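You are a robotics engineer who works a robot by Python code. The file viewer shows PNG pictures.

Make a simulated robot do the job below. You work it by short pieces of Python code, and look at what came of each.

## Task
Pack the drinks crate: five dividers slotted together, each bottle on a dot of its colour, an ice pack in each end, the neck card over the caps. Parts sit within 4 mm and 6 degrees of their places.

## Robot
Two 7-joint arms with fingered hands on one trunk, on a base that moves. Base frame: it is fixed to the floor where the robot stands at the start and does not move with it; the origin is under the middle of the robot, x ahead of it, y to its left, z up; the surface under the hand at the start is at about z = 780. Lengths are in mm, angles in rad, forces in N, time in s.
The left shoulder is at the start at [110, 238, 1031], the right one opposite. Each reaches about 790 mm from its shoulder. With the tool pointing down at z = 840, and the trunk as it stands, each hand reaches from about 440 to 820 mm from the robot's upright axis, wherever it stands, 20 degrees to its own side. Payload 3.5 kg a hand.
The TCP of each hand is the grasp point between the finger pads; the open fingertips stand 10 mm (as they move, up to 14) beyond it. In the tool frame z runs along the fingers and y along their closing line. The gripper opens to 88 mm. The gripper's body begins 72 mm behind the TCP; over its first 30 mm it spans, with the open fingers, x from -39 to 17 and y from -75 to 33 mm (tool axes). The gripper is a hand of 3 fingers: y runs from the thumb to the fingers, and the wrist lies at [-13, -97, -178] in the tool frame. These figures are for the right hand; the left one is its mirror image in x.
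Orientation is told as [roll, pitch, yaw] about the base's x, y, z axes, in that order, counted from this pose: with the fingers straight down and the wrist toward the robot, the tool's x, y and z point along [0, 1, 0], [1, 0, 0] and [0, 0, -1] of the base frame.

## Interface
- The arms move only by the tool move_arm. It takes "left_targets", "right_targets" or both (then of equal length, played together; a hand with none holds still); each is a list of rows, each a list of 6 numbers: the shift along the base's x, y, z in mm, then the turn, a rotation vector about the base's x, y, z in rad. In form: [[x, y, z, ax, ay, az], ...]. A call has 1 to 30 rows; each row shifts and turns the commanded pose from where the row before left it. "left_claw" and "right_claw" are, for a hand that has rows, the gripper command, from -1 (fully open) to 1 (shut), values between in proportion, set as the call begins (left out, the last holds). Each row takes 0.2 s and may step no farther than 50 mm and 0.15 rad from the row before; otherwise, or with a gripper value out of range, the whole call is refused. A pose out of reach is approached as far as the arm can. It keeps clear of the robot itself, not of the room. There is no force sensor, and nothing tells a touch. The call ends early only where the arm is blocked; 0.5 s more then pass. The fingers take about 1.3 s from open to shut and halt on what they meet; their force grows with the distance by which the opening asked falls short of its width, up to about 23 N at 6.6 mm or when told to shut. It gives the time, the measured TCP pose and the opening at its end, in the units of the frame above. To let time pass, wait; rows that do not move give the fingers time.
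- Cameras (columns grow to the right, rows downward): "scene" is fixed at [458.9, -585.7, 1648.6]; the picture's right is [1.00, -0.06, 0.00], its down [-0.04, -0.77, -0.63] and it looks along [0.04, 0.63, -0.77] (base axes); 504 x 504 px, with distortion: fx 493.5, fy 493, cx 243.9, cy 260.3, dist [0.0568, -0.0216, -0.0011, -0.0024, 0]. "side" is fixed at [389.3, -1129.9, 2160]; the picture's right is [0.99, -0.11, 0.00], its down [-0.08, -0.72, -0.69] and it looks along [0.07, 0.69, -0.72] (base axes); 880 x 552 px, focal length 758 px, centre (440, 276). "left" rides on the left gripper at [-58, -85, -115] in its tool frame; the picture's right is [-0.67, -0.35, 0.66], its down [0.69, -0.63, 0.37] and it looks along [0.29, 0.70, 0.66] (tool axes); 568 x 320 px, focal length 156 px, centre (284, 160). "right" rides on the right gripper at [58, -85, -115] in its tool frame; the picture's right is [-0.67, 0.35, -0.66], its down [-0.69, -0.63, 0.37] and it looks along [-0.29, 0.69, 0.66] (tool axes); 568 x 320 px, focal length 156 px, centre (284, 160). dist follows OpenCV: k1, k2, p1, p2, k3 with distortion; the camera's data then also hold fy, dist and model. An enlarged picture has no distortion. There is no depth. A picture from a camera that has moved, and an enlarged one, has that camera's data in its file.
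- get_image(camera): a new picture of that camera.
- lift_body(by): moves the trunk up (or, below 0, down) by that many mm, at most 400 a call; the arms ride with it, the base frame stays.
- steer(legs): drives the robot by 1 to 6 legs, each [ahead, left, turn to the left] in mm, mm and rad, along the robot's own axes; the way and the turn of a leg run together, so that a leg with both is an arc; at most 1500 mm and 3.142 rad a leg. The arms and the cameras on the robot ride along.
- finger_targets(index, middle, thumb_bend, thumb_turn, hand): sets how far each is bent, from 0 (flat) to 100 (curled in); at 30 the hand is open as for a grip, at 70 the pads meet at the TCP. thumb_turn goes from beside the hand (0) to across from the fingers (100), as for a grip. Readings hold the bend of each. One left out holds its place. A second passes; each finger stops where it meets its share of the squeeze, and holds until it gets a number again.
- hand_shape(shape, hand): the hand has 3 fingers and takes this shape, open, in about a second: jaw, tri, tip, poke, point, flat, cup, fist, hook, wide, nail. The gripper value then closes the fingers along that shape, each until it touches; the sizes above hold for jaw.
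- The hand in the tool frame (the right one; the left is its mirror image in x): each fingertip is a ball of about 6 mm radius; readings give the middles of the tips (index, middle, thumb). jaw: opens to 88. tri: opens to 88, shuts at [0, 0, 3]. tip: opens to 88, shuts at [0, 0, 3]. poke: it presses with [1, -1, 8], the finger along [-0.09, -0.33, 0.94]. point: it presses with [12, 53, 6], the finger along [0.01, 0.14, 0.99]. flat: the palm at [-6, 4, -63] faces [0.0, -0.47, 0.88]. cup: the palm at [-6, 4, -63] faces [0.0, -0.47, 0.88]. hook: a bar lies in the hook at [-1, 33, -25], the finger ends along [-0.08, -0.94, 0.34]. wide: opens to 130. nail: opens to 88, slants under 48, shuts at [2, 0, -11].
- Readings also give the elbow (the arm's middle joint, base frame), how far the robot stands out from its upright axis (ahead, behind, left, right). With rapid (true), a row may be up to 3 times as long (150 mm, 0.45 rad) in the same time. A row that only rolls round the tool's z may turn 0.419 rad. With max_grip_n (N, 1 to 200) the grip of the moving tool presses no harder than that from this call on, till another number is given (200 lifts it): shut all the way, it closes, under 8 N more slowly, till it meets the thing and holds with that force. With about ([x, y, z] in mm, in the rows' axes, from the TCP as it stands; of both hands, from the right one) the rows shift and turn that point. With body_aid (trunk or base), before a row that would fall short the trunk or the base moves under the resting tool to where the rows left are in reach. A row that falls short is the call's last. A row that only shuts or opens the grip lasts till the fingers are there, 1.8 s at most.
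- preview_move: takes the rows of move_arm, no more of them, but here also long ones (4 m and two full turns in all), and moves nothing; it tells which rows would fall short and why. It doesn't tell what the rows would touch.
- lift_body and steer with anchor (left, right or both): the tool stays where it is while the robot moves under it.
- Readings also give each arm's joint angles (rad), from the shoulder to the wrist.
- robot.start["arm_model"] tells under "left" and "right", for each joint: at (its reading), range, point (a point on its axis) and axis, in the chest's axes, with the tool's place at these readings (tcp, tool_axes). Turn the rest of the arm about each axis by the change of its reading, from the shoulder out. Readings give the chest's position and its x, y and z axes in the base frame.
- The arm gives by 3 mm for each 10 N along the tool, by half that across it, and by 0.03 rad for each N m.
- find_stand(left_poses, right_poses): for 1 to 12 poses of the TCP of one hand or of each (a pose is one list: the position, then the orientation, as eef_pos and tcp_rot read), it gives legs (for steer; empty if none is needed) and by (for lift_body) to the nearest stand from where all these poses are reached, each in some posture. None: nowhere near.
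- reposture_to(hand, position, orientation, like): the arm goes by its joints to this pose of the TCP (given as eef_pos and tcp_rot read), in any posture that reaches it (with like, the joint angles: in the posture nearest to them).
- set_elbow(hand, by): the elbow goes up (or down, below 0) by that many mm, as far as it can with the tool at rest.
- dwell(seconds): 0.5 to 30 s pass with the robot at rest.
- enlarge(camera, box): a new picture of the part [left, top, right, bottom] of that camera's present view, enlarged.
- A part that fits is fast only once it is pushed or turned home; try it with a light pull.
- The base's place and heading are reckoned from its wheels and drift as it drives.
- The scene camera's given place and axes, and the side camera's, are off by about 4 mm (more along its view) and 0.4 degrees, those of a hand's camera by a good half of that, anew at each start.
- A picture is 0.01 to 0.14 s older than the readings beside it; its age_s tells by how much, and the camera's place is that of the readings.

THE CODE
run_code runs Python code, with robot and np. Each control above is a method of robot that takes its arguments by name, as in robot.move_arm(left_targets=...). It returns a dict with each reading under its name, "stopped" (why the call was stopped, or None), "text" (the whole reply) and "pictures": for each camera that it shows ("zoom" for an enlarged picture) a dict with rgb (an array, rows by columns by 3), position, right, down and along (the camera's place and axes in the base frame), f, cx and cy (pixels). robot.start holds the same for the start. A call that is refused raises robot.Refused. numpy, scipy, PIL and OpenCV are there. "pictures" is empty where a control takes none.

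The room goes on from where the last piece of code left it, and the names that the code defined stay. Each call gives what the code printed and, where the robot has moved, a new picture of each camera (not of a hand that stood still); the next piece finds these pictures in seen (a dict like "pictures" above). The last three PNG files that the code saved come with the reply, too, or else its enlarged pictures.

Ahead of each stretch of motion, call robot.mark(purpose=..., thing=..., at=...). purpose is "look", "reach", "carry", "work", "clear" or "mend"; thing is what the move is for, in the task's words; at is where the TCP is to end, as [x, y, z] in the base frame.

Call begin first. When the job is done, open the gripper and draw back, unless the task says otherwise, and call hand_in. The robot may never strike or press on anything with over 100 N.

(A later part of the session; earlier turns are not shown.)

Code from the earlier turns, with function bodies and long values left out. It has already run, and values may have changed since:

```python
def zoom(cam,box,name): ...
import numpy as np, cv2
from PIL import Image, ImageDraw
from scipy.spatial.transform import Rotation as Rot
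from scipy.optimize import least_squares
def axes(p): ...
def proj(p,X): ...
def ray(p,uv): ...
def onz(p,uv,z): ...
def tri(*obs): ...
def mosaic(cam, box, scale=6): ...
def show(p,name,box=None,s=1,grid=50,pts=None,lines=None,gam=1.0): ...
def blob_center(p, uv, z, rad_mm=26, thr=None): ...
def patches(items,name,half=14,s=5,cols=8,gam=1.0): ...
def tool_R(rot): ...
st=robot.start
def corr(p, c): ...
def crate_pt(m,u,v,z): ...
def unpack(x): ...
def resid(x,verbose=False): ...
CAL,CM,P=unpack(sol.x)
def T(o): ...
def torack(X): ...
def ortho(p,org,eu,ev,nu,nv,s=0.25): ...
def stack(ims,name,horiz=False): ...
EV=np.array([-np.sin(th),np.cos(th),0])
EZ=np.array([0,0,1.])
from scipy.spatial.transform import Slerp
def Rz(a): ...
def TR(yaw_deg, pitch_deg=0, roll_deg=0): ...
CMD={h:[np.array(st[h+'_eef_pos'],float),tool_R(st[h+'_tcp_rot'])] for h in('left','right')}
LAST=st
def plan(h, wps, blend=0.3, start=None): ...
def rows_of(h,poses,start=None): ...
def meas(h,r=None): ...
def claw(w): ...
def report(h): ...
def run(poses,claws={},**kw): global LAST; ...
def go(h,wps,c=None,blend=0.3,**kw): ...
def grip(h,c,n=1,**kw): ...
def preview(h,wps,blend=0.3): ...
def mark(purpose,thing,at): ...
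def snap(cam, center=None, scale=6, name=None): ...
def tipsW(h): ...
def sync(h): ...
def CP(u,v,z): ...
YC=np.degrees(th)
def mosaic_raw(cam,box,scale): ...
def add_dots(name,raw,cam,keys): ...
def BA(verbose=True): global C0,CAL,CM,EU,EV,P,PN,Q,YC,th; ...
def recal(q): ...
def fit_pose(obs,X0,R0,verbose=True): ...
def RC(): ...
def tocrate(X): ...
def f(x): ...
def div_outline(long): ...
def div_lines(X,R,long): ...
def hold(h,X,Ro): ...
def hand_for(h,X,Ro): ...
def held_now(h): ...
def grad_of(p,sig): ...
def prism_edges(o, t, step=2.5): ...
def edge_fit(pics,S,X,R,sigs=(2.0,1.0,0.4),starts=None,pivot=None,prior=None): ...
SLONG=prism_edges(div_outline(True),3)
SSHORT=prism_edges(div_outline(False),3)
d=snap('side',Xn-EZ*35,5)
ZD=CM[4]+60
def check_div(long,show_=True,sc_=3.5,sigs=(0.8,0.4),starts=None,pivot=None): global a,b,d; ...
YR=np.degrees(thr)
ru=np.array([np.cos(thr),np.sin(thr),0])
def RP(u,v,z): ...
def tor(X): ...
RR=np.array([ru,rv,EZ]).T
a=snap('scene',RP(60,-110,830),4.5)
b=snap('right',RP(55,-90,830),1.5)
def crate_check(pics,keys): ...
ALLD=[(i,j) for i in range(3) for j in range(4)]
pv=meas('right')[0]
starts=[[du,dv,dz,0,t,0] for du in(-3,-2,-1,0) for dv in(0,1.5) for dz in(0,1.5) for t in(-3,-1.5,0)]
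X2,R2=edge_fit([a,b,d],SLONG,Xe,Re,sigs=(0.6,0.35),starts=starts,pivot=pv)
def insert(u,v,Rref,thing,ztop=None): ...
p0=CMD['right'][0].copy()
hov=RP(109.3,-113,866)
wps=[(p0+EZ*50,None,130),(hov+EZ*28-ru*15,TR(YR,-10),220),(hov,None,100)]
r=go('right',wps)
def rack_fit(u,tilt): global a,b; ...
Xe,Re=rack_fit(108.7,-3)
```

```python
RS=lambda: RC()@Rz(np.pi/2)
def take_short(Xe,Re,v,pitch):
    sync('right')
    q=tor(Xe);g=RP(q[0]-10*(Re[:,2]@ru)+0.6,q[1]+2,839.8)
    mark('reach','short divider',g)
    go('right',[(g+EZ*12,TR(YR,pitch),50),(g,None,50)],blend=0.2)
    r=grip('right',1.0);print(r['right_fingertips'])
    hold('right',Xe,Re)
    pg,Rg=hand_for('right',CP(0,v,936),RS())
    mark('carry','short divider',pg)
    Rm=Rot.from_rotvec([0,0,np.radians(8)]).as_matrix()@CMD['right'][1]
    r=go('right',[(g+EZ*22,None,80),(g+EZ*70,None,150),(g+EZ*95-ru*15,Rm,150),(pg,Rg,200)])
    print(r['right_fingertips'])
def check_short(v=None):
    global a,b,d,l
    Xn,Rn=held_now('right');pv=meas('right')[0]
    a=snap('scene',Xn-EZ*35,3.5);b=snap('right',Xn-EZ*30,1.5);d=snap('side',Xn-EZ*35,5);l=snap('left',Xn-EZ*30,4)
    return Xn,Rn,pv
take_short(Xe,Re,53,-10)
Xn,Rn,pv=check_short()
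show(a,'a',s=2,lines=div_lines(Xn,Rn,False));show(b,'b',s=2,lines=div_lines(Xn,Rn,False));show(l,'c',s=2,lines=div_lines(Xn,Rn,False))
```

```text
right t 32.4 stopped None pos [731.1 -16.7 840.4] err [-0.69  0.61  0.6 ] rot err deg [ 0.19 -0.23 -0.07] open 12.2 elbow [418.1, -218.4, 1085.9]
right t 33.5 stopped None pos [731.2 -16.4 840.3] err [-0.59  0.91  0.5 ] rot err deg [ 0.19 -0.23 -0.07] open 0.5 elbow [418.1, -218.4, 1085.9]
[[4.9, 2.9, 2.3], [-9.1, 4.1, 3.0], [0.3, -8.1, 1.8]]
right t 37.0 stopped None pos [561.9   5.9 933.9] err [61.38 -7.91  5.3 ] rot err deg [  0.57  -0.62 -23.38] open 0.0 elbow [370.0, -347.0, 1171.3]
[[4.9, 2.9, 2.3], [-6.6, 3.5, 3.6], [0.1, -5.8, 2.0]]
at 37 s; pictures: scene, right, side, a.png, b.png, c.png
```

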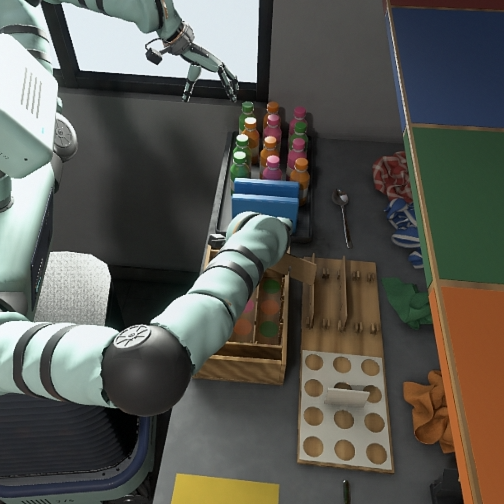

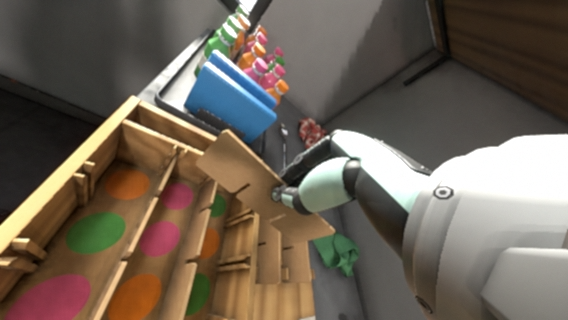

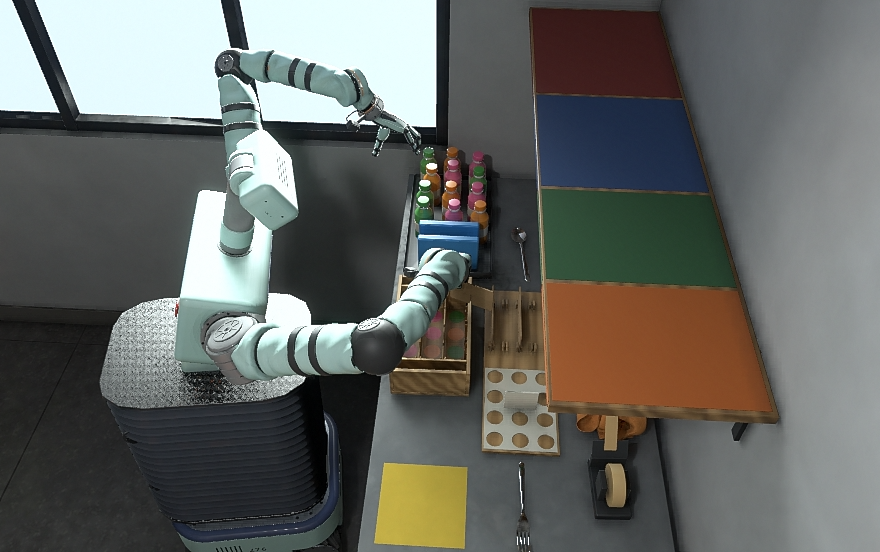

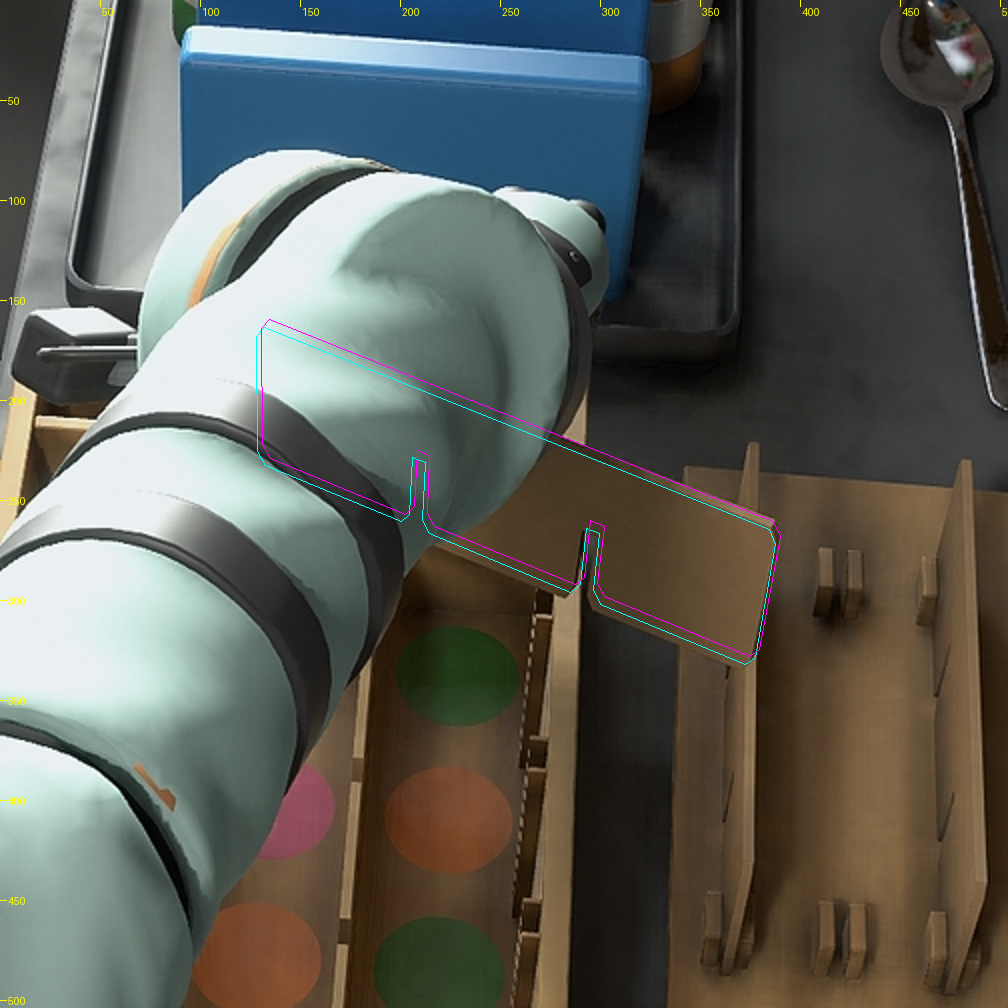

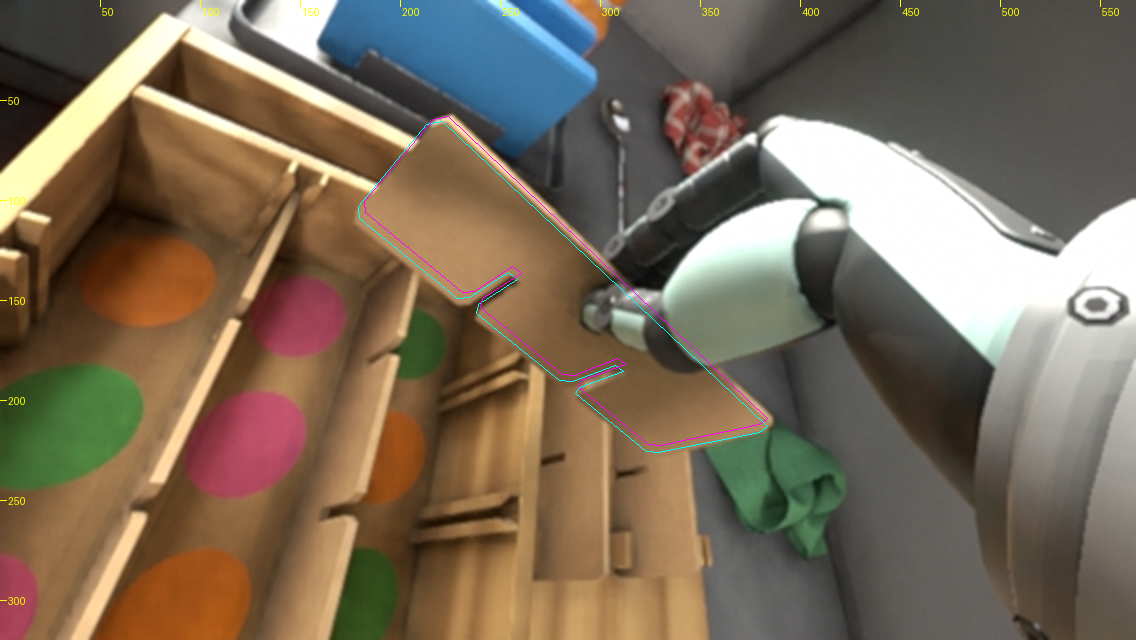

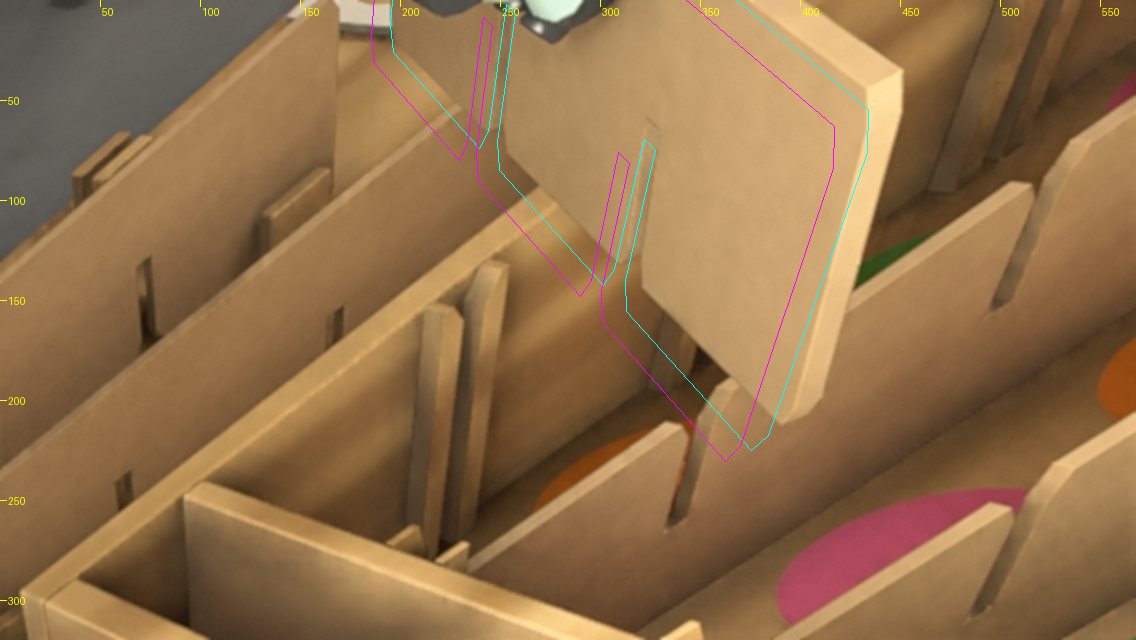

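```python
print(LAST['text'])
sync('right')
pg,Rg=hand_for('right',CP(0,53,936),RS())
preview('right',[(pg,Rg,120)])
```

```text
time: 37.0
left_eef_pos: [445.7, 341.5, 1049.8]
left_tcp_rot: [-0.001, 0.001, 0.003]
left_opening: 87.4
left_shape: jaw
left_bend: [30.0, 30.0, 30.0, 97.0]
left_fingertips: [[-4.6, 48.8, 2.3], [8.3, 50.4, 3.2], [-0.5, -50.3, 0.4]]
left_joint angles: [0.909, 2.337, -0.295, 2.155, 2.311, -1.141, 0.915]
left_elbow: [83.2, 468.0, 1221.8]
right_eef_pos: [561.9, 5.9, 933.9]
right_tcp_rot: [-0.003, -0.136, 1.018]
right_opening: 0.0
right_shape: jaw
right_bend: [70.0, 71.0, 69.0, 100.0]
right_fingertips: [[4.9, 2.9, 2.3], [-6.6, 3.5, 3.6], [0.1, -5.8, 2.0]]
right_joint angles: [2.222, 0.977, -1.784, 1.805, -1.531, 0.574, -3.005]
right_elbow: [370.0, -347.0, 1171.3]
right hand out of reach, approached as far as the arm can: row 13 (row 13: joint 7 at its end (1 is at the shoulder); short by 15.0 mm and 0.105 rad)
right joints allow a turn about the tool's z of: [0.0, 0.0]
trunk travel left (down, up): [-125.0, 330.0]
robot x, y, heading: [3.5, -1.8, 0.001]
stands out: [591.0, 238.0, 548.0, 416.0]
chest position: [60.5, 1.2, 1033.7]
chest axes: [[0.9572, -0.0003, -0.2893], [0.0, 1.0, -0.001], [0.2893, 0.0009, 0.9572]]
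right hand would fall short: row 1, 2, 3, 4, 5 (row 1: joint 7 at its end (1 is at the shoulder); short by 5.0 mm and 0.035 rad; another posture of the arm reaches the last pose; with body_aid the robot looks for a place from which the rows are in reach)
right fingertips at the last pose, as now bent (base frame): [[496.0, 16.0, 924.0], [508.0, 15.0, 924.0], [499.0, 7.0, 924.0]]
at 37 s; pictures: scene, side
```

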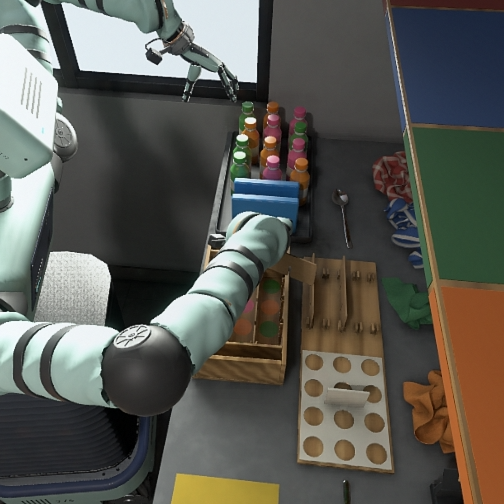

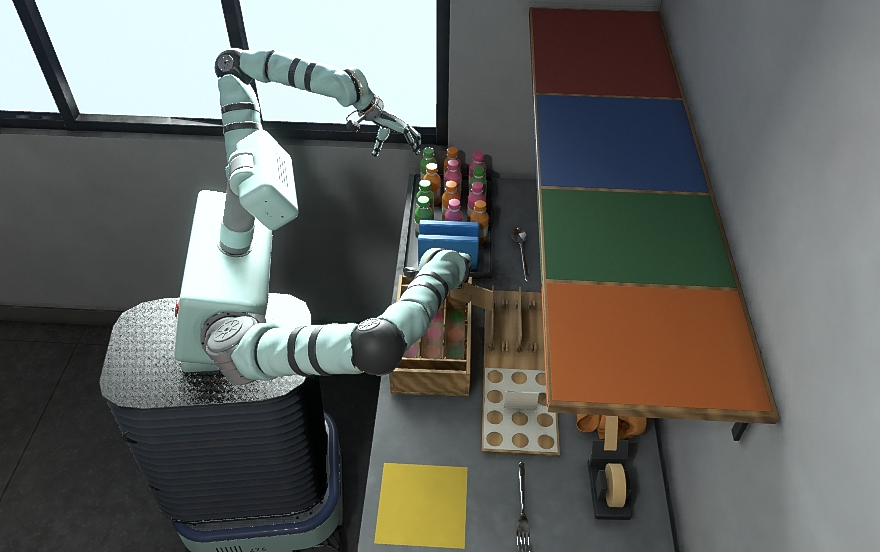

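```python
AM=st['arm_model']
def chest(r=None):
    r=r or LAST;A=np.array(r['chest axes'],float).T;U,_,Vt=np.linalg.svd(A);return np.array(r['chest position'],float),U@Vt
def fk(h,q,ch=None):
    m=AM[h];cp,cR=ch or chest();R=np.eye(3);t=np.zeros(3);pts=[]
    for i in range(7):
        p=np.array(m['point'][i]);ax=np.array(m['axis'][i]);ax=ax/np.linalg.norm(ax)
        pts.append(cp+cR@(R@p+t))
        Ri=Rot.from_rotvec(ax*(q[i]-m['at'][i])).as_matrix()
        t=t+R@(p-Ri@p);R=R@Ri
    Tm=np.array(m['tool_axes']).T;U,_,Vt=np.linalg.svd(Tm)
    return cp+cR@(R@np.array(m['tcp'])+t),cR@R@U@Vt,np.array(pts)
def ik(h,p,R,q0,fix=None,ch=None):
    q0=np.array(q0,float)
    def f(q):
        pp,RR_,pts=fk(h,q,ch)
        r=list(pp-p)+list(200*Rot.from_matrix(RR_@R.T).as_rotvec())+list(0.02*(q-q0))
        if fix is not None:r.append(fix(q,pts))
        return r
    s=least_squares(f,q0);return s.x,np.linalg.norm(s.fun[:6])
qn=LAST['right_joint angles'];print(fk('right',qn)[0],fk('right',qn)[2][3])
for nm,(p_,R_) in dict(now=meas('right'),hov53=(pg,Rg),low53=(pg-EZ*88,Rg),hov0=(pg-EV*53,Rg),hovm=(pg-EV*106,Rg),lowm=(pg-EV*106-EZ*88,Rg)).items():
    print(nm)
    for rng in(np.arange(1170,1300,25),np.arange(1145,950,-35)):
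        q=qn
        for z in rng:
            q,e=ik('right',p_,R_,q,fix=lambda q,pts:pts[3][2]-z)
            if e<1:print('  ',z,q,fk('right',q)[2][3])
```

```text
[558.85   4.86 934.74] [ 369.77 -345.73 1172.82]
now
   1170 [ 2.21  0.97 -1.77  1.79 -1.52  0.58 -3.03] [ 371.8  -344.32 1170.  ]
   1195 [ 2.33  0.94 -1.94  1.78 -1.35  0.46 -3.06] [ 364.24 -330.68 1195.  ]
   1220 [ 2.45  0.89 -2.11  1.78 -1.08  0.33 -3.19] [ 355.14 -311.81 1220.  ]
   1245 [ 2.57  0.81 -2.29  1.78 -0.49  0.22 -3.63] [ 343.67 -285.14 1245.  ]
   1270 [ 2.7   0.67 -2.51  1.77  0.63  0.25 -4.64] [ 327.28 -242.57 1270.  ]
   1145 [ 2.09  0.98 -1.61  1.79 -1.65  0.7  -3.03] [ 378.17 -353.93 1145.  ]
   1110 [ 1.94  0.97 -1.4   1.79 -1.8   0.87 -3.06] [ 385.45 -361.75 1110.  ]
   1075 [ 1.79  0.94 -1.2   1.78 -1.93  1.03 -3.12] [ 391.03 -363.74 1075.  ]
   1040 [ 1.66  0.88 -1.02  1.78 -2.07  1.19 -3.19] [ 394.95 -360.16 1040.  ]
   1005 [ 1.55  0.8  -0.84  1.78 -2.21  1.35 -3.28] [ 397.11 -350.81 1005.  ]
   970 [ 1.45  0.7  -0.68  1.77 -2.36  1.53 -3.39] [ 397.19 -334.89  970.  ]
hov53
   1170 [ 2.21  0.99 -1.77  1.85 -1.01  0.62 -3.76] [ 368.9  -350.54 1170.  ]
   1195 [ 2.33  0.96 -1.93  1.85 -0.77  0.53 -3.91] [ 361.5  -337.12 1195.  ]
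   1220 [ 2.45  0.91 -2.1   1.84 -0.44  0.46 -4.15] [ 352.62 -318.75 1220.  ]
   1245 [ 2.57  0.83 -2.28  1.84 -0.    0.45 -4.51] [ 341.54 -293.19 1245.  ]
   1270 [ 2.7   0.71 -2.48  1.83  0.49  0.53 -4.95] [ 326.22 -254.07 1270.  ]
   1145 [ 2.09  1.   -1.61  1.85 -1.2   0.71 -3.67] [ 375.15 -360.07 1145.  ]
   1110 [ 1.93  1.   -1.4   1.85 -1.41  0.86 -3.61] [ 382.31 -367.96 1110.  ]
   1075 [ 1.79  0.96 -1.21  1.85 -1.58  1.01 -3.6 ] [ 387.8  -370.19 1075.  ]
   1040 [ 1.65  0.91 -1.02  1.84 -1.73  1.16 -3.62] [ 391.67 -367.02 1040.  ]
   1005 [ 1.54  0.83 -0.85  1.84 -1.89  1.33 -3.66] [ 393.82 -358.29 1005.  ]
   970 [ 1.44  0.73 -0.7   1.83 -2.06  1.51 -3.72] [ 393.99 -343.32  970.  ]
low53
   1170 [ 2.25  0.84 -2.1   1.85 -0.46  0.27 -4.17] [ 384.12 -311.61 1170.  ]
   1195 [ 2.37  0.77 -2.27  1.84  0.23  0.26 -4.78] [ 378.25 -285.2  1195.  ]
   1220 [ 2.49  0.65 -2.45  1.84  0.83  0.39 -5.34] [ 368.4  -246.19 1220.  ]
   1145 [ 2.14  0.89 -1.95  1.85 -0.91  0.35 -3.82] [ 387.84 -331.11 1145.  ]
   1110 [ 1.98  0.93 -1.74  1.85 -1.27  0.5  -3.62] [ 390.67 -350.54 1110.  ]
   1075 [ 1.83  0.94 -1.54  1.85 -1.48  0.65 -3.56] [ 391.41 -362.98 1075.  ]
   1040 [ 1.68  0.93 -1.35  1.85 -1.65  0.8  -3.56] [ 390.41 -369.58 1040.  ]
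   1005 [ 1.55  0.89 -1.17  1.85 -1.79  0.96 -3.59] [ 387.81 -370.81 1005.  ]
   970 [ 1.42  0.83 -1.    1.85 -1.92  1.12 -3.64] [ 383.56 -366.68  970.  ]
hov0
   1170 [ 2.21  1.15 -1.81  1.94 -0.96  0.65 -3.89] [ 343.56 -392.98 1170.  ]
   1195 [ 2.34  1.12 -1.98  1.94 -0.74  0.57 -4.03] [ 337.91 -379.57 1195.  ]
   1220 [ 2.47  1.07 -2.16  1.93 -0.44  0.51 -4.25] [ 331.51 -361.54 1220.  ]
   1245 [ 2.59  0.99 -2.34  1.93 -0.07  0.49 -4.57] [ 324.05 -337.14 1245.  ]
   1270 [ 2.71  0.87 -2.53  1.92  0.35  0.54 -4.95] [ 314.7  -302.05 1270.  ]
   1295 [ 2.84  0.63 -2.79  1.91  0.8   0.77 -5.4 ] [ 299.23 -233.8  1295.  ]
   1145 [ 2.07  1.17 -1.63  1.94 -1.14  0.74 -3.8 ] [ 348.65 -402.69 1145.  ]
   1110 [ 1.89  1.16 -1.39  1.94 -1.34  0.88 -3.73] [ 354.97 -410.98 1110.  ]
   1075 [ 1.72  1.12 -1.17  1.94 -1.5   1.02 -3.7 ] [ 360.44 -413.7  1075.  ]
   1040 [ 1.58  1.06 -0.97  1.93 -1.66  1.17 -3.7 ] [ 365.06 -411.08 1040.  ]
   1005 [ 1.46  0.98 -0.79  1.93 -1.81  1.34 -3.73] [ 368.73 -402.97 1005.  ]
   970 [ 1.35  0.88 -0.63  1.92 -1.96  1.51 -3.78] [ 371.29 -388.74  970.  ]
hovm
   1170 [ 2.23  1.31 -1.87  2.   -0.89  0.7  -4.06] [ 312.24 -429.12 1170.  ]
   1195 [ 2.38  1.27 -2.07  2.   -0.68  0.63 -4.2 ] [ 308.41 -415.54 1195.  ]
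   1220 [ 2.52  1.21 -2.27  1.99 -0.42  0.58 -4.4 ] [ 304.52 -397.57 1220.  ]
   1245 [ 2.64  1.12 -2.45  1.99 -0.11  0.56 -4.67] [ 300.49 -373.66 1245.  ]
   1270 [ 2.75  1.   -2.63  1.98  0.25  0.6  -5.  ] [ 296.12 -340.32 1270.  ]
   1295 [ 2.85  0.8  -2.84  1.98  0.63  0.76 -5.38] [ 290.73 -284.29 1295.  ]
   1145 [ 2.07  1.33 -1.66  2.01 -1.06  0.78 -3.97] [ 316.05 -439.13 1145.  ]
   1110 [ 1.84  1.32 -1.38  2.   -1.25  0.91 -3.88] [ 321.39 -447.97 1110.  ]
   1075 [ 1.64  1.28 -1.12  2.   -1.41  1.05 -3.84] [ 326.72 -451.37 1075.  ]
   1040 [ 1.48  1.21 -0.89  1.99 -1.57  1.2  -3.83] [ 331.98 -449.5  1040.  ]
   1005 [ 1.35  1.12 -0.7   1.99 -1.71  1.36 -3.84] [ 337.1 -442.2 1005. ]
   970 [ 1.25  1.01 -0.53  1.98 -1.87  1.53 -3.88] [ 341.96 -428.86  970.  ]
lowm
   1170 [ 2.25  1.16 -2.2   2.   -0.46  0.38 -4.43] [ 339.83 -397.95 1170.  ]
   1195 [ 2.38  1.08 -2.37  2.    0.01  0.36 -4.83] [ 341.48 -374.11 1195.  ]
   1220 [ 2.49  0.97 -2.55  1.99  0.49  0.42 -5.28] [ 342.79 -341.13 1220.  ]
   1245 [ 2.6   0.78 -2.76  1.98  0.89  0.62 -5.68] [ 343.13 -287.1  1245.  ]
   1145 [ 2.11  1.22 -2.01  2.01 -0.8   0.45 -4.16] [ 338.02 -415.96 1145.  ]
   1110 [ 1.91  1.26 -1.74  2.01 -1.12  0.57 -3.96] [ 335.38 -434.07 1110.  ]
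   1075 [ 1.7   1.27 -1.48  2.01 -1.33  0.71 -3.87] [ 332.67 -445.62 1075.  ]
   1040 [ 1.51  1.24 -1.23  2.01 -1.49  0.86 -3.84] [ 329.92 -451.56 1040.  ]
   1005 [ 1.34  1.18 -1.01  2.   -1.63  1.01 -3.84] [ 327.09 -452.29 1005.  ]
   970 [ 1.21  1.11 -0.82  2.   -1.77  1.16 -3.86] [ 324.14 -447.8   970.  ]
at 37 s; pictures: none, as the robot has not moved
```

```python
def family(h,p_,R_,q0,zs,lab=''):
    rg=np.array(AM[h]['range']);q=np.array(q0);print(lab)
    for z in zs:
        q,e=ik(h,p_,R_,q,fix=lambda q,pts:pts[3][2]-z)
        if e<1:
            mg=np.min(np.minimum(q-rg[:,0],rg[:,1]-q))
            print('  ',z,q,fk(h,q)[2][3],'margin %.2f'%mg)
q0=[2.0,0.7,-1.2,1.3,-2.3,2.0,-1.2]
for v in(53,-53):
    for z in(928,840):
        family('right',CP(0,v,z),TR(YC-90,-7),q0,[1180,1120,1060,1000],f'yaw-98 v{v} z{z}')
pc=np.array([665,-235,825.])
family('right',pc,TR(YC-90,-7),q0,[1180,1120,1060,1000],'card -98')
family('right',pc,TR(YC+90,-7),qn,[1180,1120,1060,1000],'card +82')
Rm=RC()@Rz(-np.pi/2)
pg2,Rg2=hand_for('right',CP(0,-53,936),Rm)
wps=[(pg2,Rg2,120)]
preview('right',wps)
ps=plan('right',wps);print(len(ps))
```

```text
yaw-98 v53 z928
   1180 [ 2.47  0.15 -2.07  1.08 -1.81  2.44 -1.31] [ 357.14  -96.57 1180.  ] margin 0.43
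yaw-98 v53 z840
   1120 [ 2.64 -0.47 -3.14  1.06 -0.39  1.85 -1.49] [ 267.92   23.93 1120.  ] margin -0.58
   1060 [ 2.52 -0.74 -3.74  1.07  0.01  2.03 -1.85] [ 238.96   47.31 1060.  ] margin -1.18
   1000 [ 2.13 -0.88 -4.5   1.08  0.18  2.33 -2.2 ] [ 233.97   45.4  1000.  ] margin -1.93
yaw-98 v-53 z928
   1180 [ 2.31  0.58 -1.8   1.57 -2.22  2.59 -1.2 ] [ 391.75 -227.51 1180.  ] margin 0.27
yaw-98 v-53 z840
   1180 [ 2.38  0.4  -2.16  1.57 -1.66  1.95 -0.82] [ 385.98 -174.17 1180.  ] margin 0.40
   1120 [ 2.11  0.52 -1.8   1.58 -2.22  2.42 -0.98] [ 413.33 -223.96 1120.  ] margin 0.44
card -98
   1060 [ 1.92  0.53 -1.84  0.8  -2.49  2.26 -1.65] [ 422.35 -244.79 1060.  ] margin 0.38
   1000 [ 1.66  0.51 -1.13  0.79 -3.62  2.83 -2.23] [ 419.45 -257.42 1000.  ] margin -0.76
card +82
   1060 [ 1.99  0.26 -3.95  0.88  1.15  2.07 -5.97] [ 421.76 -209.69 1060.  ] margin -2.97
   1000 [ 1.77  0.14 -4.53  0.88  1.48  2.46 -6.07] [ 418.5  -198.74 1000.  ] margin -3.07
every row is in reach
right fingertips at the last pose, as now bent (base frame): [[494.0, -98.0, 923.0], [482.0, -97.0, 924.0], [491.0, -88.0, 923.0]]
22
at 37 s; pictures: scene, side
```

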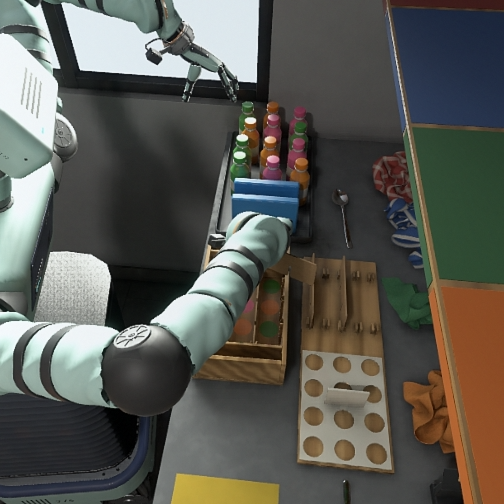

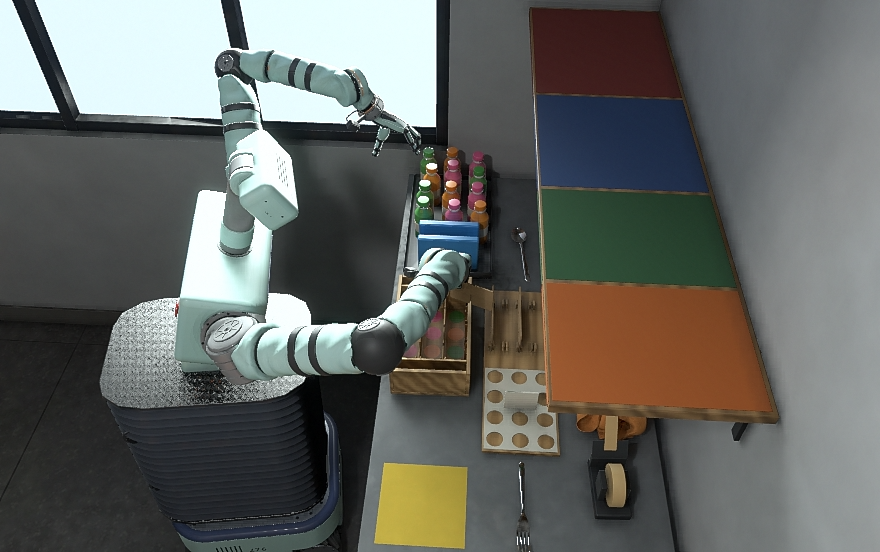

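```python
_run=run
def run(poses,claws={},**kw):
    r=_run(poses,claws,**kw)
    for line in r['text'].split('\n'):
        if 'out of reach' in line or 'fall short' in line or 'blocked' in line:
            print(line)
            for h in poses: sync(h)
            raise RuntimeError('short')
    return r
def reach_ok(h,wps,blend=0.3):
    rows=rows_of(h,plan(h,wps,blend))
    if len(rows)>30:
        ps=plan(h,wps,blend);k=int(np.ceil(len(ps)/30));ps=ps[::-1][::k][::-1];rows=rows_of(h,ps)
    t=robot.preview_move(**{h+'_targets':rows})['text']
    ok='every row is in reach' in t
    if not ok:print(t)
    return ok
RS=lambda: RC()@Rz(-np.pi/2)
pg,Rg=hand_for('right',CP(0,-53,936),RS())
p0,R0=CMD['right']
Rmid=Slerp([0,1],Rot.from_matrix([R0,Rg]))(0.5).as_matrix()
wps=[((p0+pg)/2+EZ*12,Rmid,120),(pg,Rg,120)]
print(reach_ok('right',wps+[(pg-EZ*88,None,100)]))
mark('mend','short divider',pg)
r=go('right',wps);print(r['right_fingertips'],r['right_joint angles'])
def check_short():
    global a,b,d,l
    Xn,Rn=held_now('right');pv=meas('right')[0]
    a=snap('scene',Xn-EZ*35,4);b=snap('right',Xn-EZ*30,1.5);d=snap('side',Xn-EZ*35,6)
    ax=Rn[:,1]
    starts=[list(dy*Rn[:,0])+list(ax*np.radians(t)/0.015+EZ*np.radians(y)/0.015) for t in(-4,-2,0,2,4) for y in(-4,-2,0,2,4) for dy in(-1.5,0)]
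    Xe,Re=edge_fit([a,b,d],SSHORT,Xn,Rn,sigs=(0.9,0.4),starts=starts,pivot=pv)
    print('divider in crate',tocrate(Xe),np.degrees(RC().T@Rot.from_matrix(Re@RS().T).as_rotvec()))
    show(a,'a',s=2,lines=div_lines(Xe,Re,False));show(b,'b',s=2,lines=div_lines(Xe,Re,False));show(d,'c',s=1.3,lines=div_lines(Xe,Re,False))
    return Xe,Re
Xe,Re=check_short()
```

```text
True
right t 42.4 stopped None pos [490.8 -93.8 927.4] err [ 0.21 -1.92 -1.2 ] rot err deg [-0.6   0.24  0.23] open 0.0 elbow [363.7, -196.6, 1222.7]
[[5.2, 3.2, 4.6], [-8.2, 3.6, 2.7], [0.5, -5.9, 1.1]] [2.498, 0.51, -2.073, 1.58, -1.785, 2.222, -1.038]
edge score [np.float64(-1.967), np.float64(-1.967), np.float64(-1.965)] [ 0.77 -0.17  0.45  7.22  0.04  1.97]
divider in crate [  1.42 -55.73 935.26] [5.5  1.07 1.94]
at 42 s; pictures: scene, right, side, a.png, b.png, c.png
```

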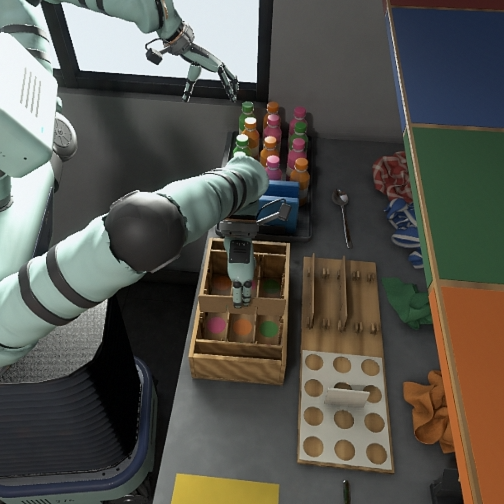

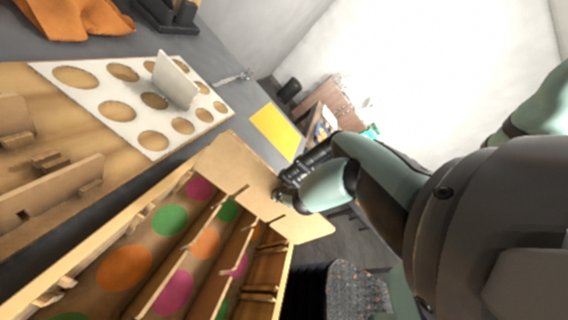

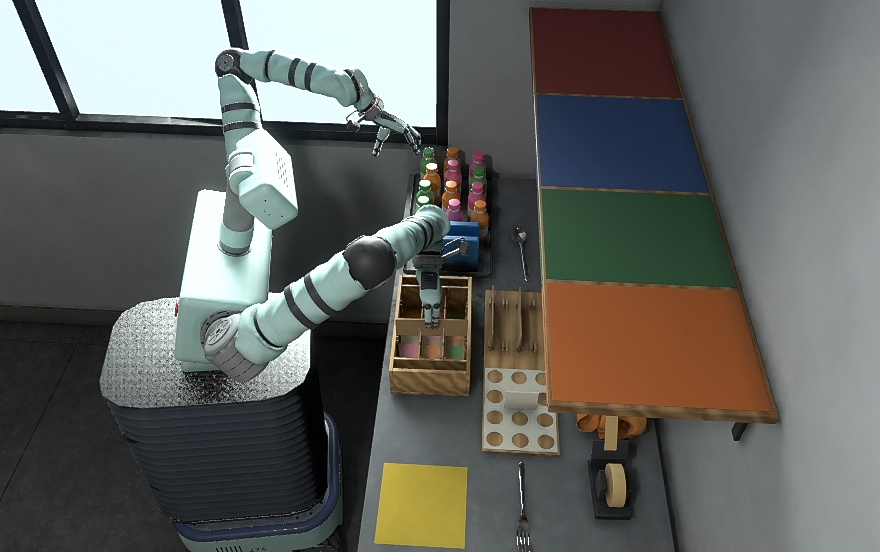

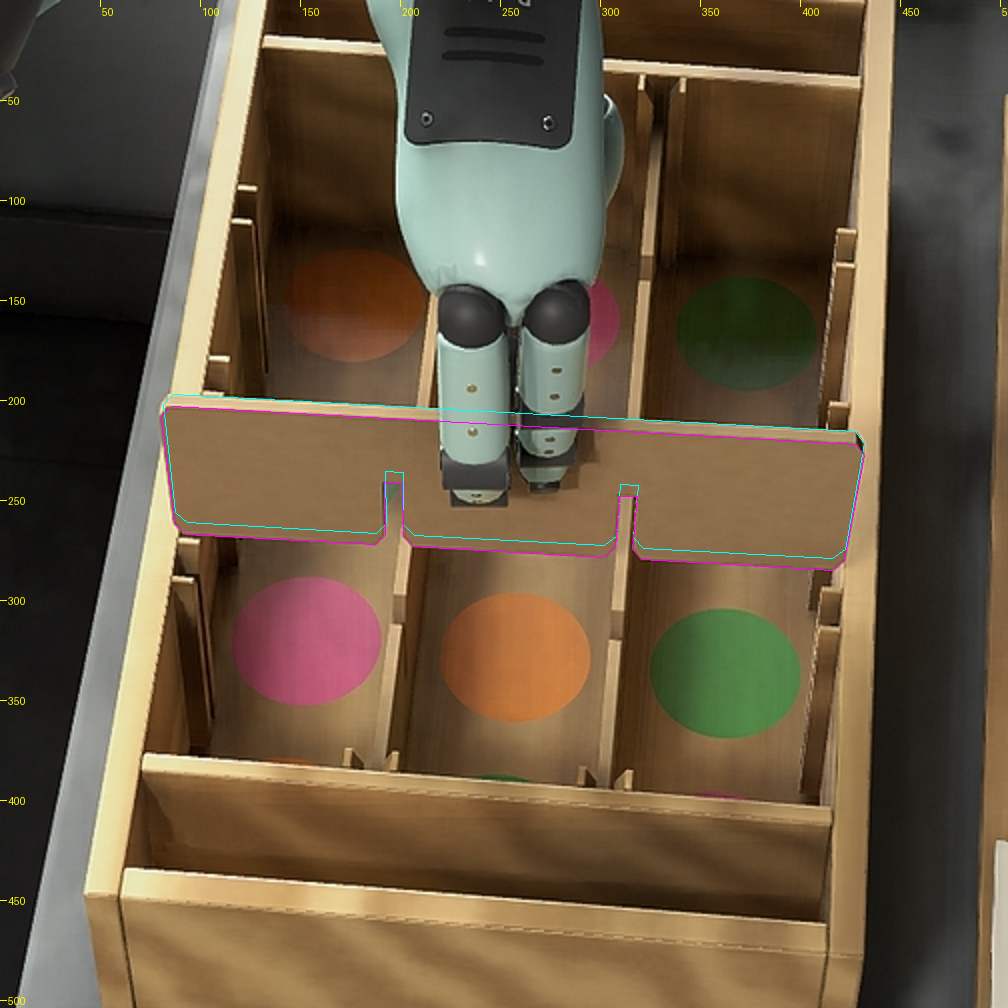

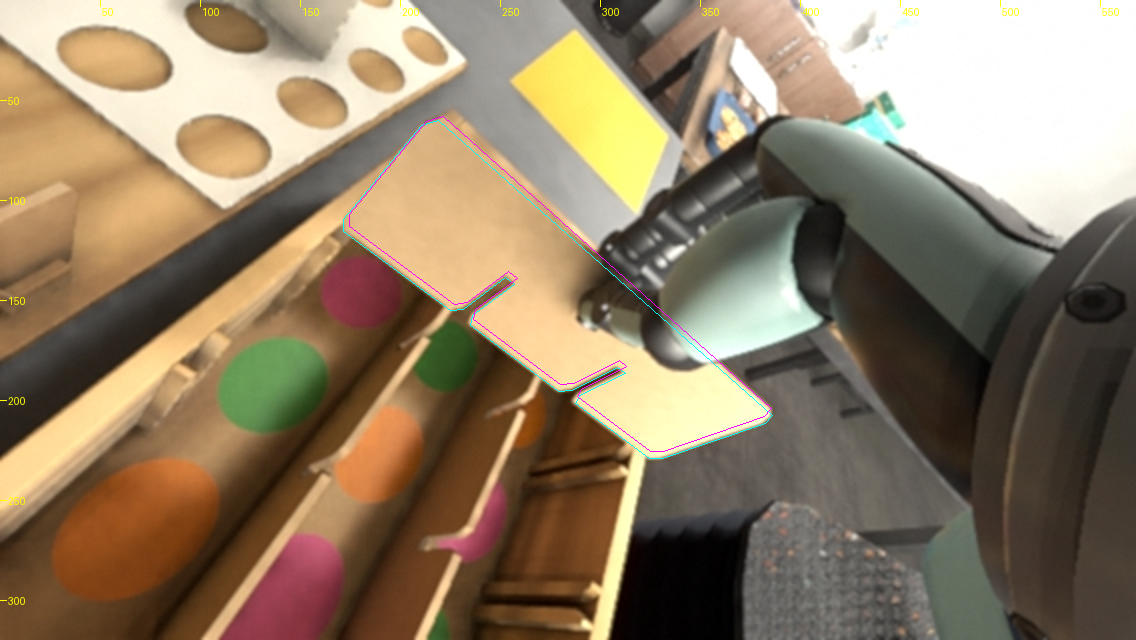

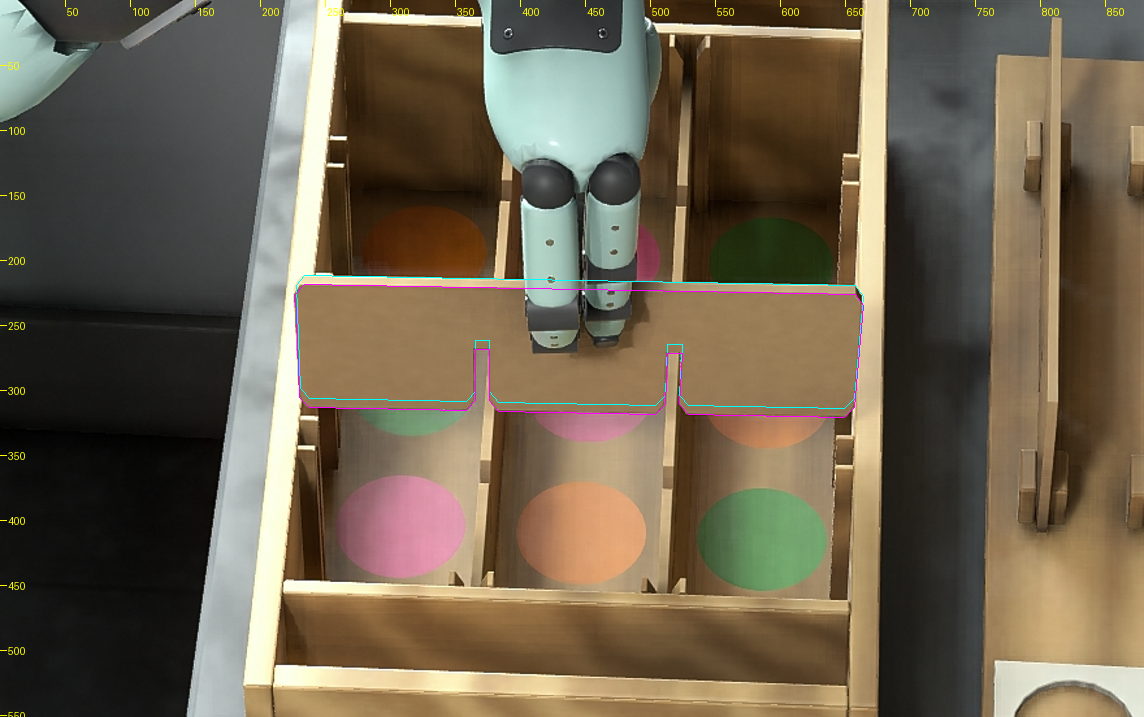

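```python
def refit_short(sig=(0.6,0.35)):
    global a,b,d
    Xn,Rn=held_now('right');pv=meas('right')[0]
    a=snap('scene',Xn-EZ*35,4);b=snap('right',Xn-EZ*30,1.5);d=snap('side',Xn-EZ*35,6)
    starts=[[0,0,0]+list(Rn[:,1]*np.radians(t)/0.015+EZ*np.radians(y)/0.015) for t in(-2,0,2) for y in(-1.5,0,1.5)]
    Xe,Re=edge_fit([a,b,d],SSHORT,Xn,Rn,sigs=sig,starts=starts,pivot=pv)
    er=np.degrees(RC().T@Rot.from_matrix(Re@RS().T).as_rotvec())
    print('divider in crate',tocrate(Xe),er,'bottom ends',tocrate(Xe+Re@[0,75,-60]),tocrate(Xe+Re@[0,-75,-60]))
    return Xe,Re,er
def insert_short(v):
    sync('right')
    pg,Rg=hand_for('right',CP(0,v,CM[7]+4+60),RS());p2,_=hand_for('right',CP(0,v,ZD-0.5),RS())
    assert reach_ok('right',[(pg,Rg,25),(p2,None,80)])
    mark('carry','short divider',p2)
    go('right',[(pg,Rg,25)])
    Xe,Re,er=refit_short()
    if np.abs((tocrate(Xe)-[0,v,0])[:2]).max()>3 or np.abs(er).max()>2.5:
        show(a,'a',s=2,lines=div_lines(Xe,Re,False));show(b,'b',s=2,lines=div_lines(Xe,Re,False));raise RuntimeError('off')
    hold('right',Xe,Re);sync('right')
    p1,Rg=hand_for('right',CP(0,v,CM[7]-1+60),RS());p2,_=hand_for('right',CP(0,v,ZD-1),RS())
    go('right',[(p1,Rg,15),(p1-EZ*22,None,35),(p2+EZ*6,None,60),(p2,None,30)])
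    print(LAST['right_fingertips'])
    X,R=held_now('right')
    a2=snap('scene',X-EZ*25,4);b2=snap('right',X-EZ*30,1.5)
    L=div_lines(CP(0,v,ZD),RS(),False)
    show(a2,'a',s=2,lines=L);show(b2,'b',s=2,lines=L)
hold('right',Xe,Re)
insert_short(-53)
```

```text
right t 43.3 stopped None pos [490.2 -91.  919.4] err [ 0.36  0.72 -0.19] rot err deg [ 0.3  -0.21 -0.05] open 0.0 elbow [366.2, -171.5, 1216.4]
edge score [np.float64(-1.835), np.float64(-1.835), np.float64(-1.835)] [ 0.04  0.63 -0.27  0.22 -0.39 -0.18]
divider in crate [  0.14 -51.67 926.97] [ 0.57 -0.47 -0.21] bottom ends [ 75.63 -51.35 867.59] [-74.37 -50.81 866.36]
right t 45.9 stopped None pos [489.7 -90.  850.6] err [-0.1   2.35 10.41] rot err deg [-0.25 -0.13 -0.38] open 0.0 elbow [391.9, -167.4, 1167.3]
[[5.3, 4.9, 3.4], [-10.0, 6.1, 3.6], [-1.0, -3.2, -0.5]]
at 46 s; pictures: scene, right, side, a.png, b.png
```

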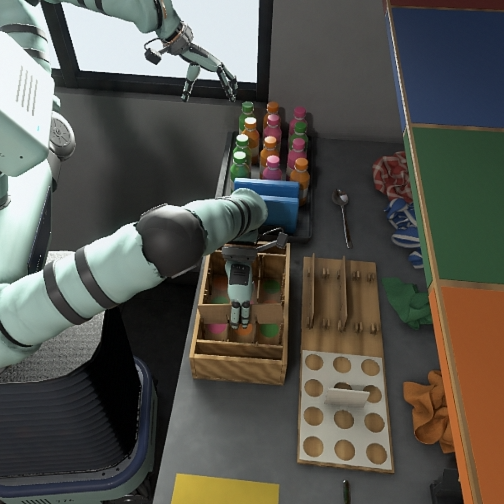

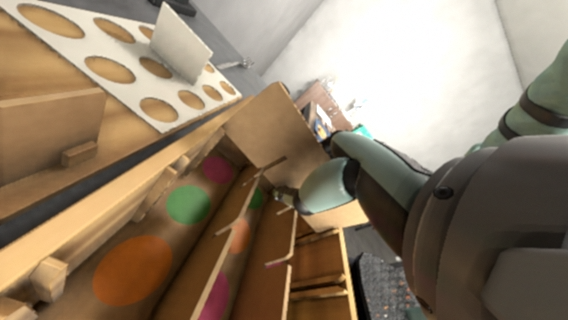

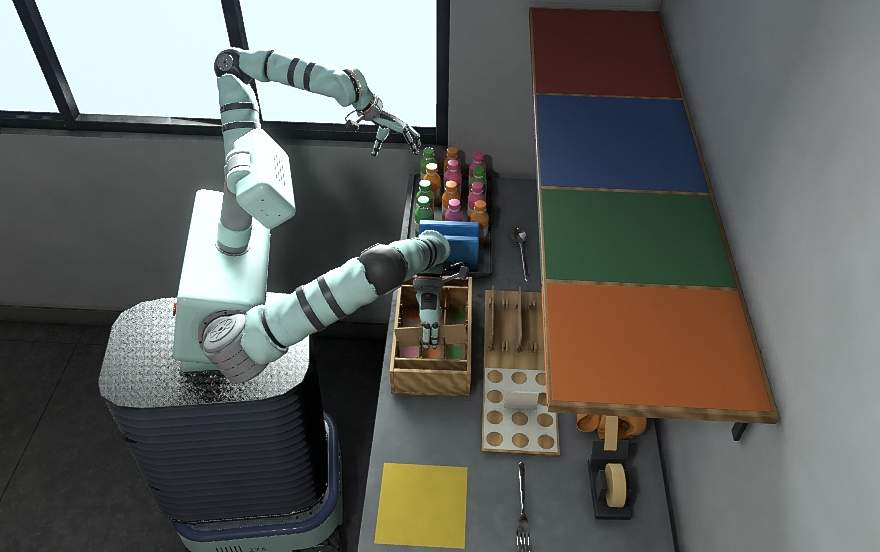

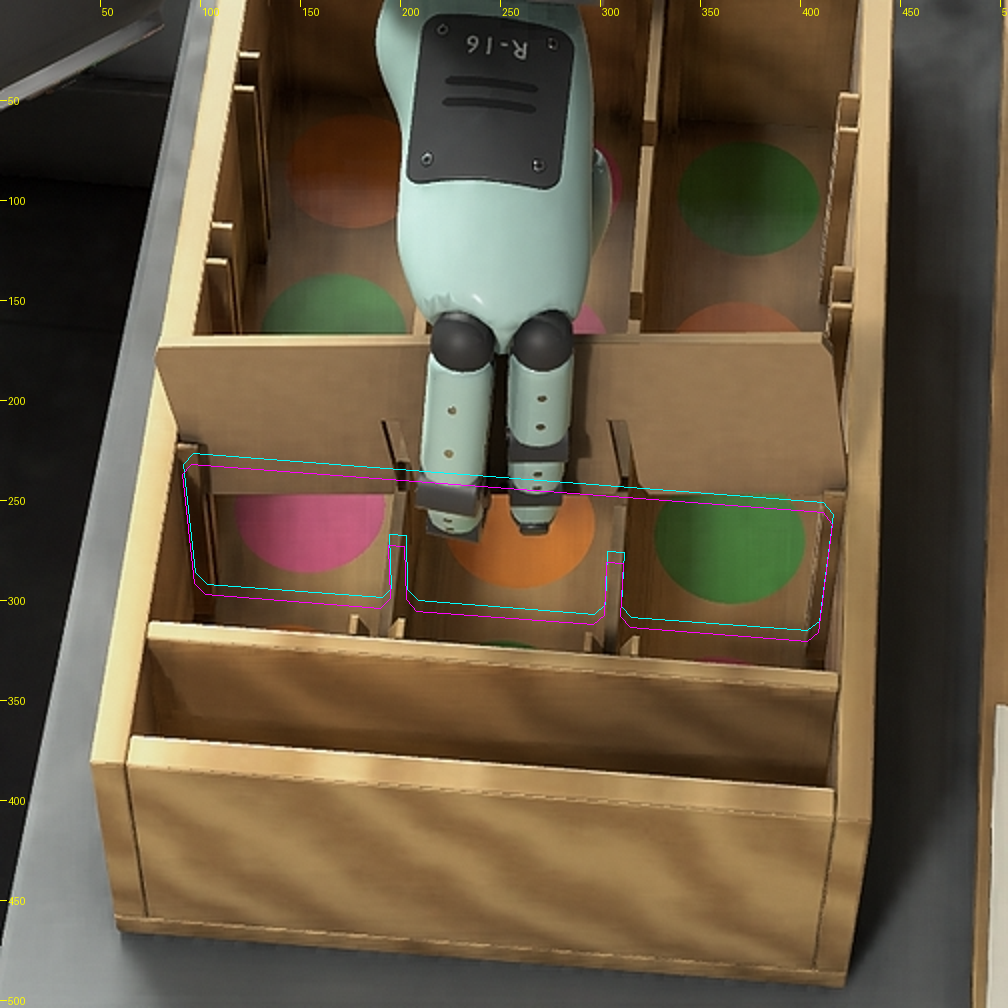

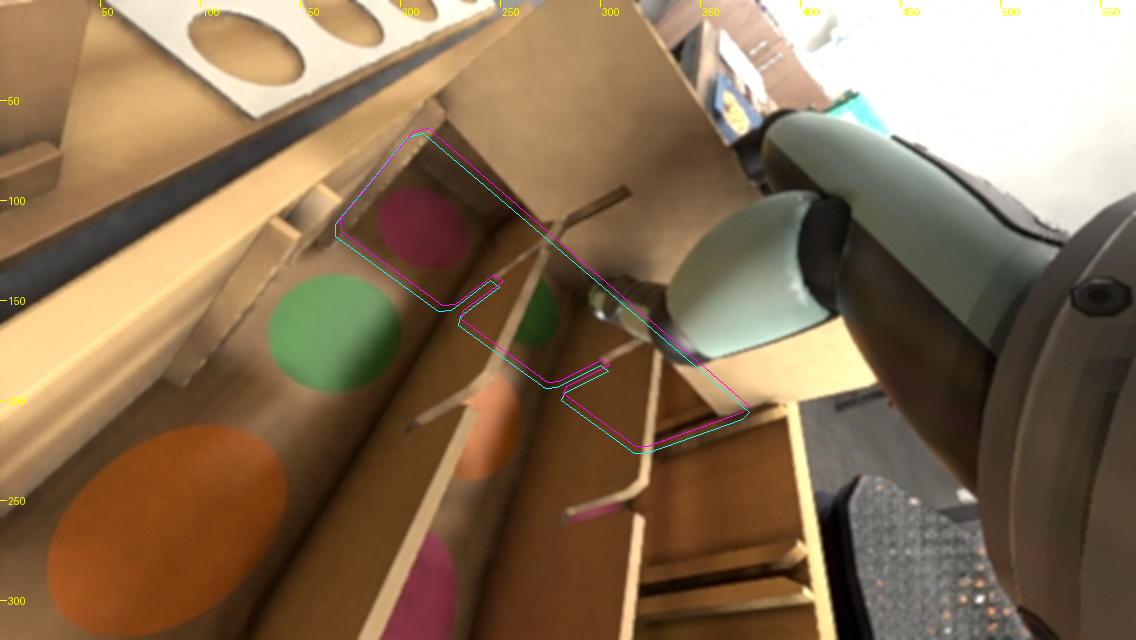

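```python
print(LAST['text'])
a=snap('scene',CP(0,-53,870),4);d=snap('side',CP(0,-53,870),6)
crate_check([a,d],ALLD)
a1=snap('scene',CP(75,-53,865),6);a2=snap('scene',CP(-75,-53,865),6);b1=snap('right',CP(75,-53,860),5);b2=snap('right',CP(-75,-53,860),5)
l1=snap('left',CP(75,-53,865),5)
show(a1,'t1',box=[150,150,350,350],s=3,gam=0.7);show(a2,'t2',box=[150,150,350,350],s=3,gam=0.7)
stack([Image.open('t2.png'),Image.open('t1.png')],'t3',True)
show(b1,'t1',s=1,gam=0.7);show(b2,'t2',s=1,gam=0.7);show(l1,'t4',s=2,gam=0.8)
stack([Image.open('t2.png'),Image.open('t1.png')],'t5',True)
stack([Image.open('t3.png'),Image.open('t5.png')],'a')
Image.open('t4.png').save('b.png')
show(snap('right',CP(0,-53,880),1.5),'c',s=2,gam=0.8)
```

```text
time: 45.9
left_eef_pos: [443.9, 342.5, 1049.6]
left_tcp_rot: [-0.001, -0.001, 0.003]
left_opening: 87.4
left_shape: jaw
left_bend: [30.0, 30.0, 30.0, 97.0]
left_fingertips: [[-4.6, 48.8, 2.3], [8.3, 50.4, 3.2], [-0.5, -50.3, 0.4]]
left_joint angles: [0.887, 2.328, -0.279, 2.152, 2.302, -1.14, 0.923]
left_elbow: [83.5, 469.3, 1220.0]
right_eef_pos: [489.7, -90.0, 850.6]
right_tcp_rot: [0.019, -0.238, -1.753]
right_opening: 0.0
right_shape: jaw
right_bend: [68.0, 70.0, 69.0, 100.0]
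right_fingertips: [[5.3, 4.9, 3.4], [-10.0, 6.1, 3.6], [-1.0, -3.2, -0.5]]
right_joint angles: [2.334, 0.36, -2.121, 1.487, -1.817, 2.187, -0.92]
right_elbow: [391.9, -167.4, 1167.3]
right joints allow a turn about the tool's z of: [3.316, -2.793]
trunk travel left (down, up): [-125.0, 330.0]
robot x, y, heading: [3.5, -1.8, 0.001]
stands out: [587.0, 239.0, 550.0, 298.0]
chest position: [56.1, 2.4, 1036.8]
chest axes: [[0.9587, -0.0008, -0.2845], [0.0, 1.0, -0.0025], [0.2845, 0.0024, 0.9587]]
scene 3 [ 0.97 -0.52  0.  ]
side 3 [ 0.92 -0.39 -0.  ]
at 46 s; pictures: a.png, b.png, c.png
```

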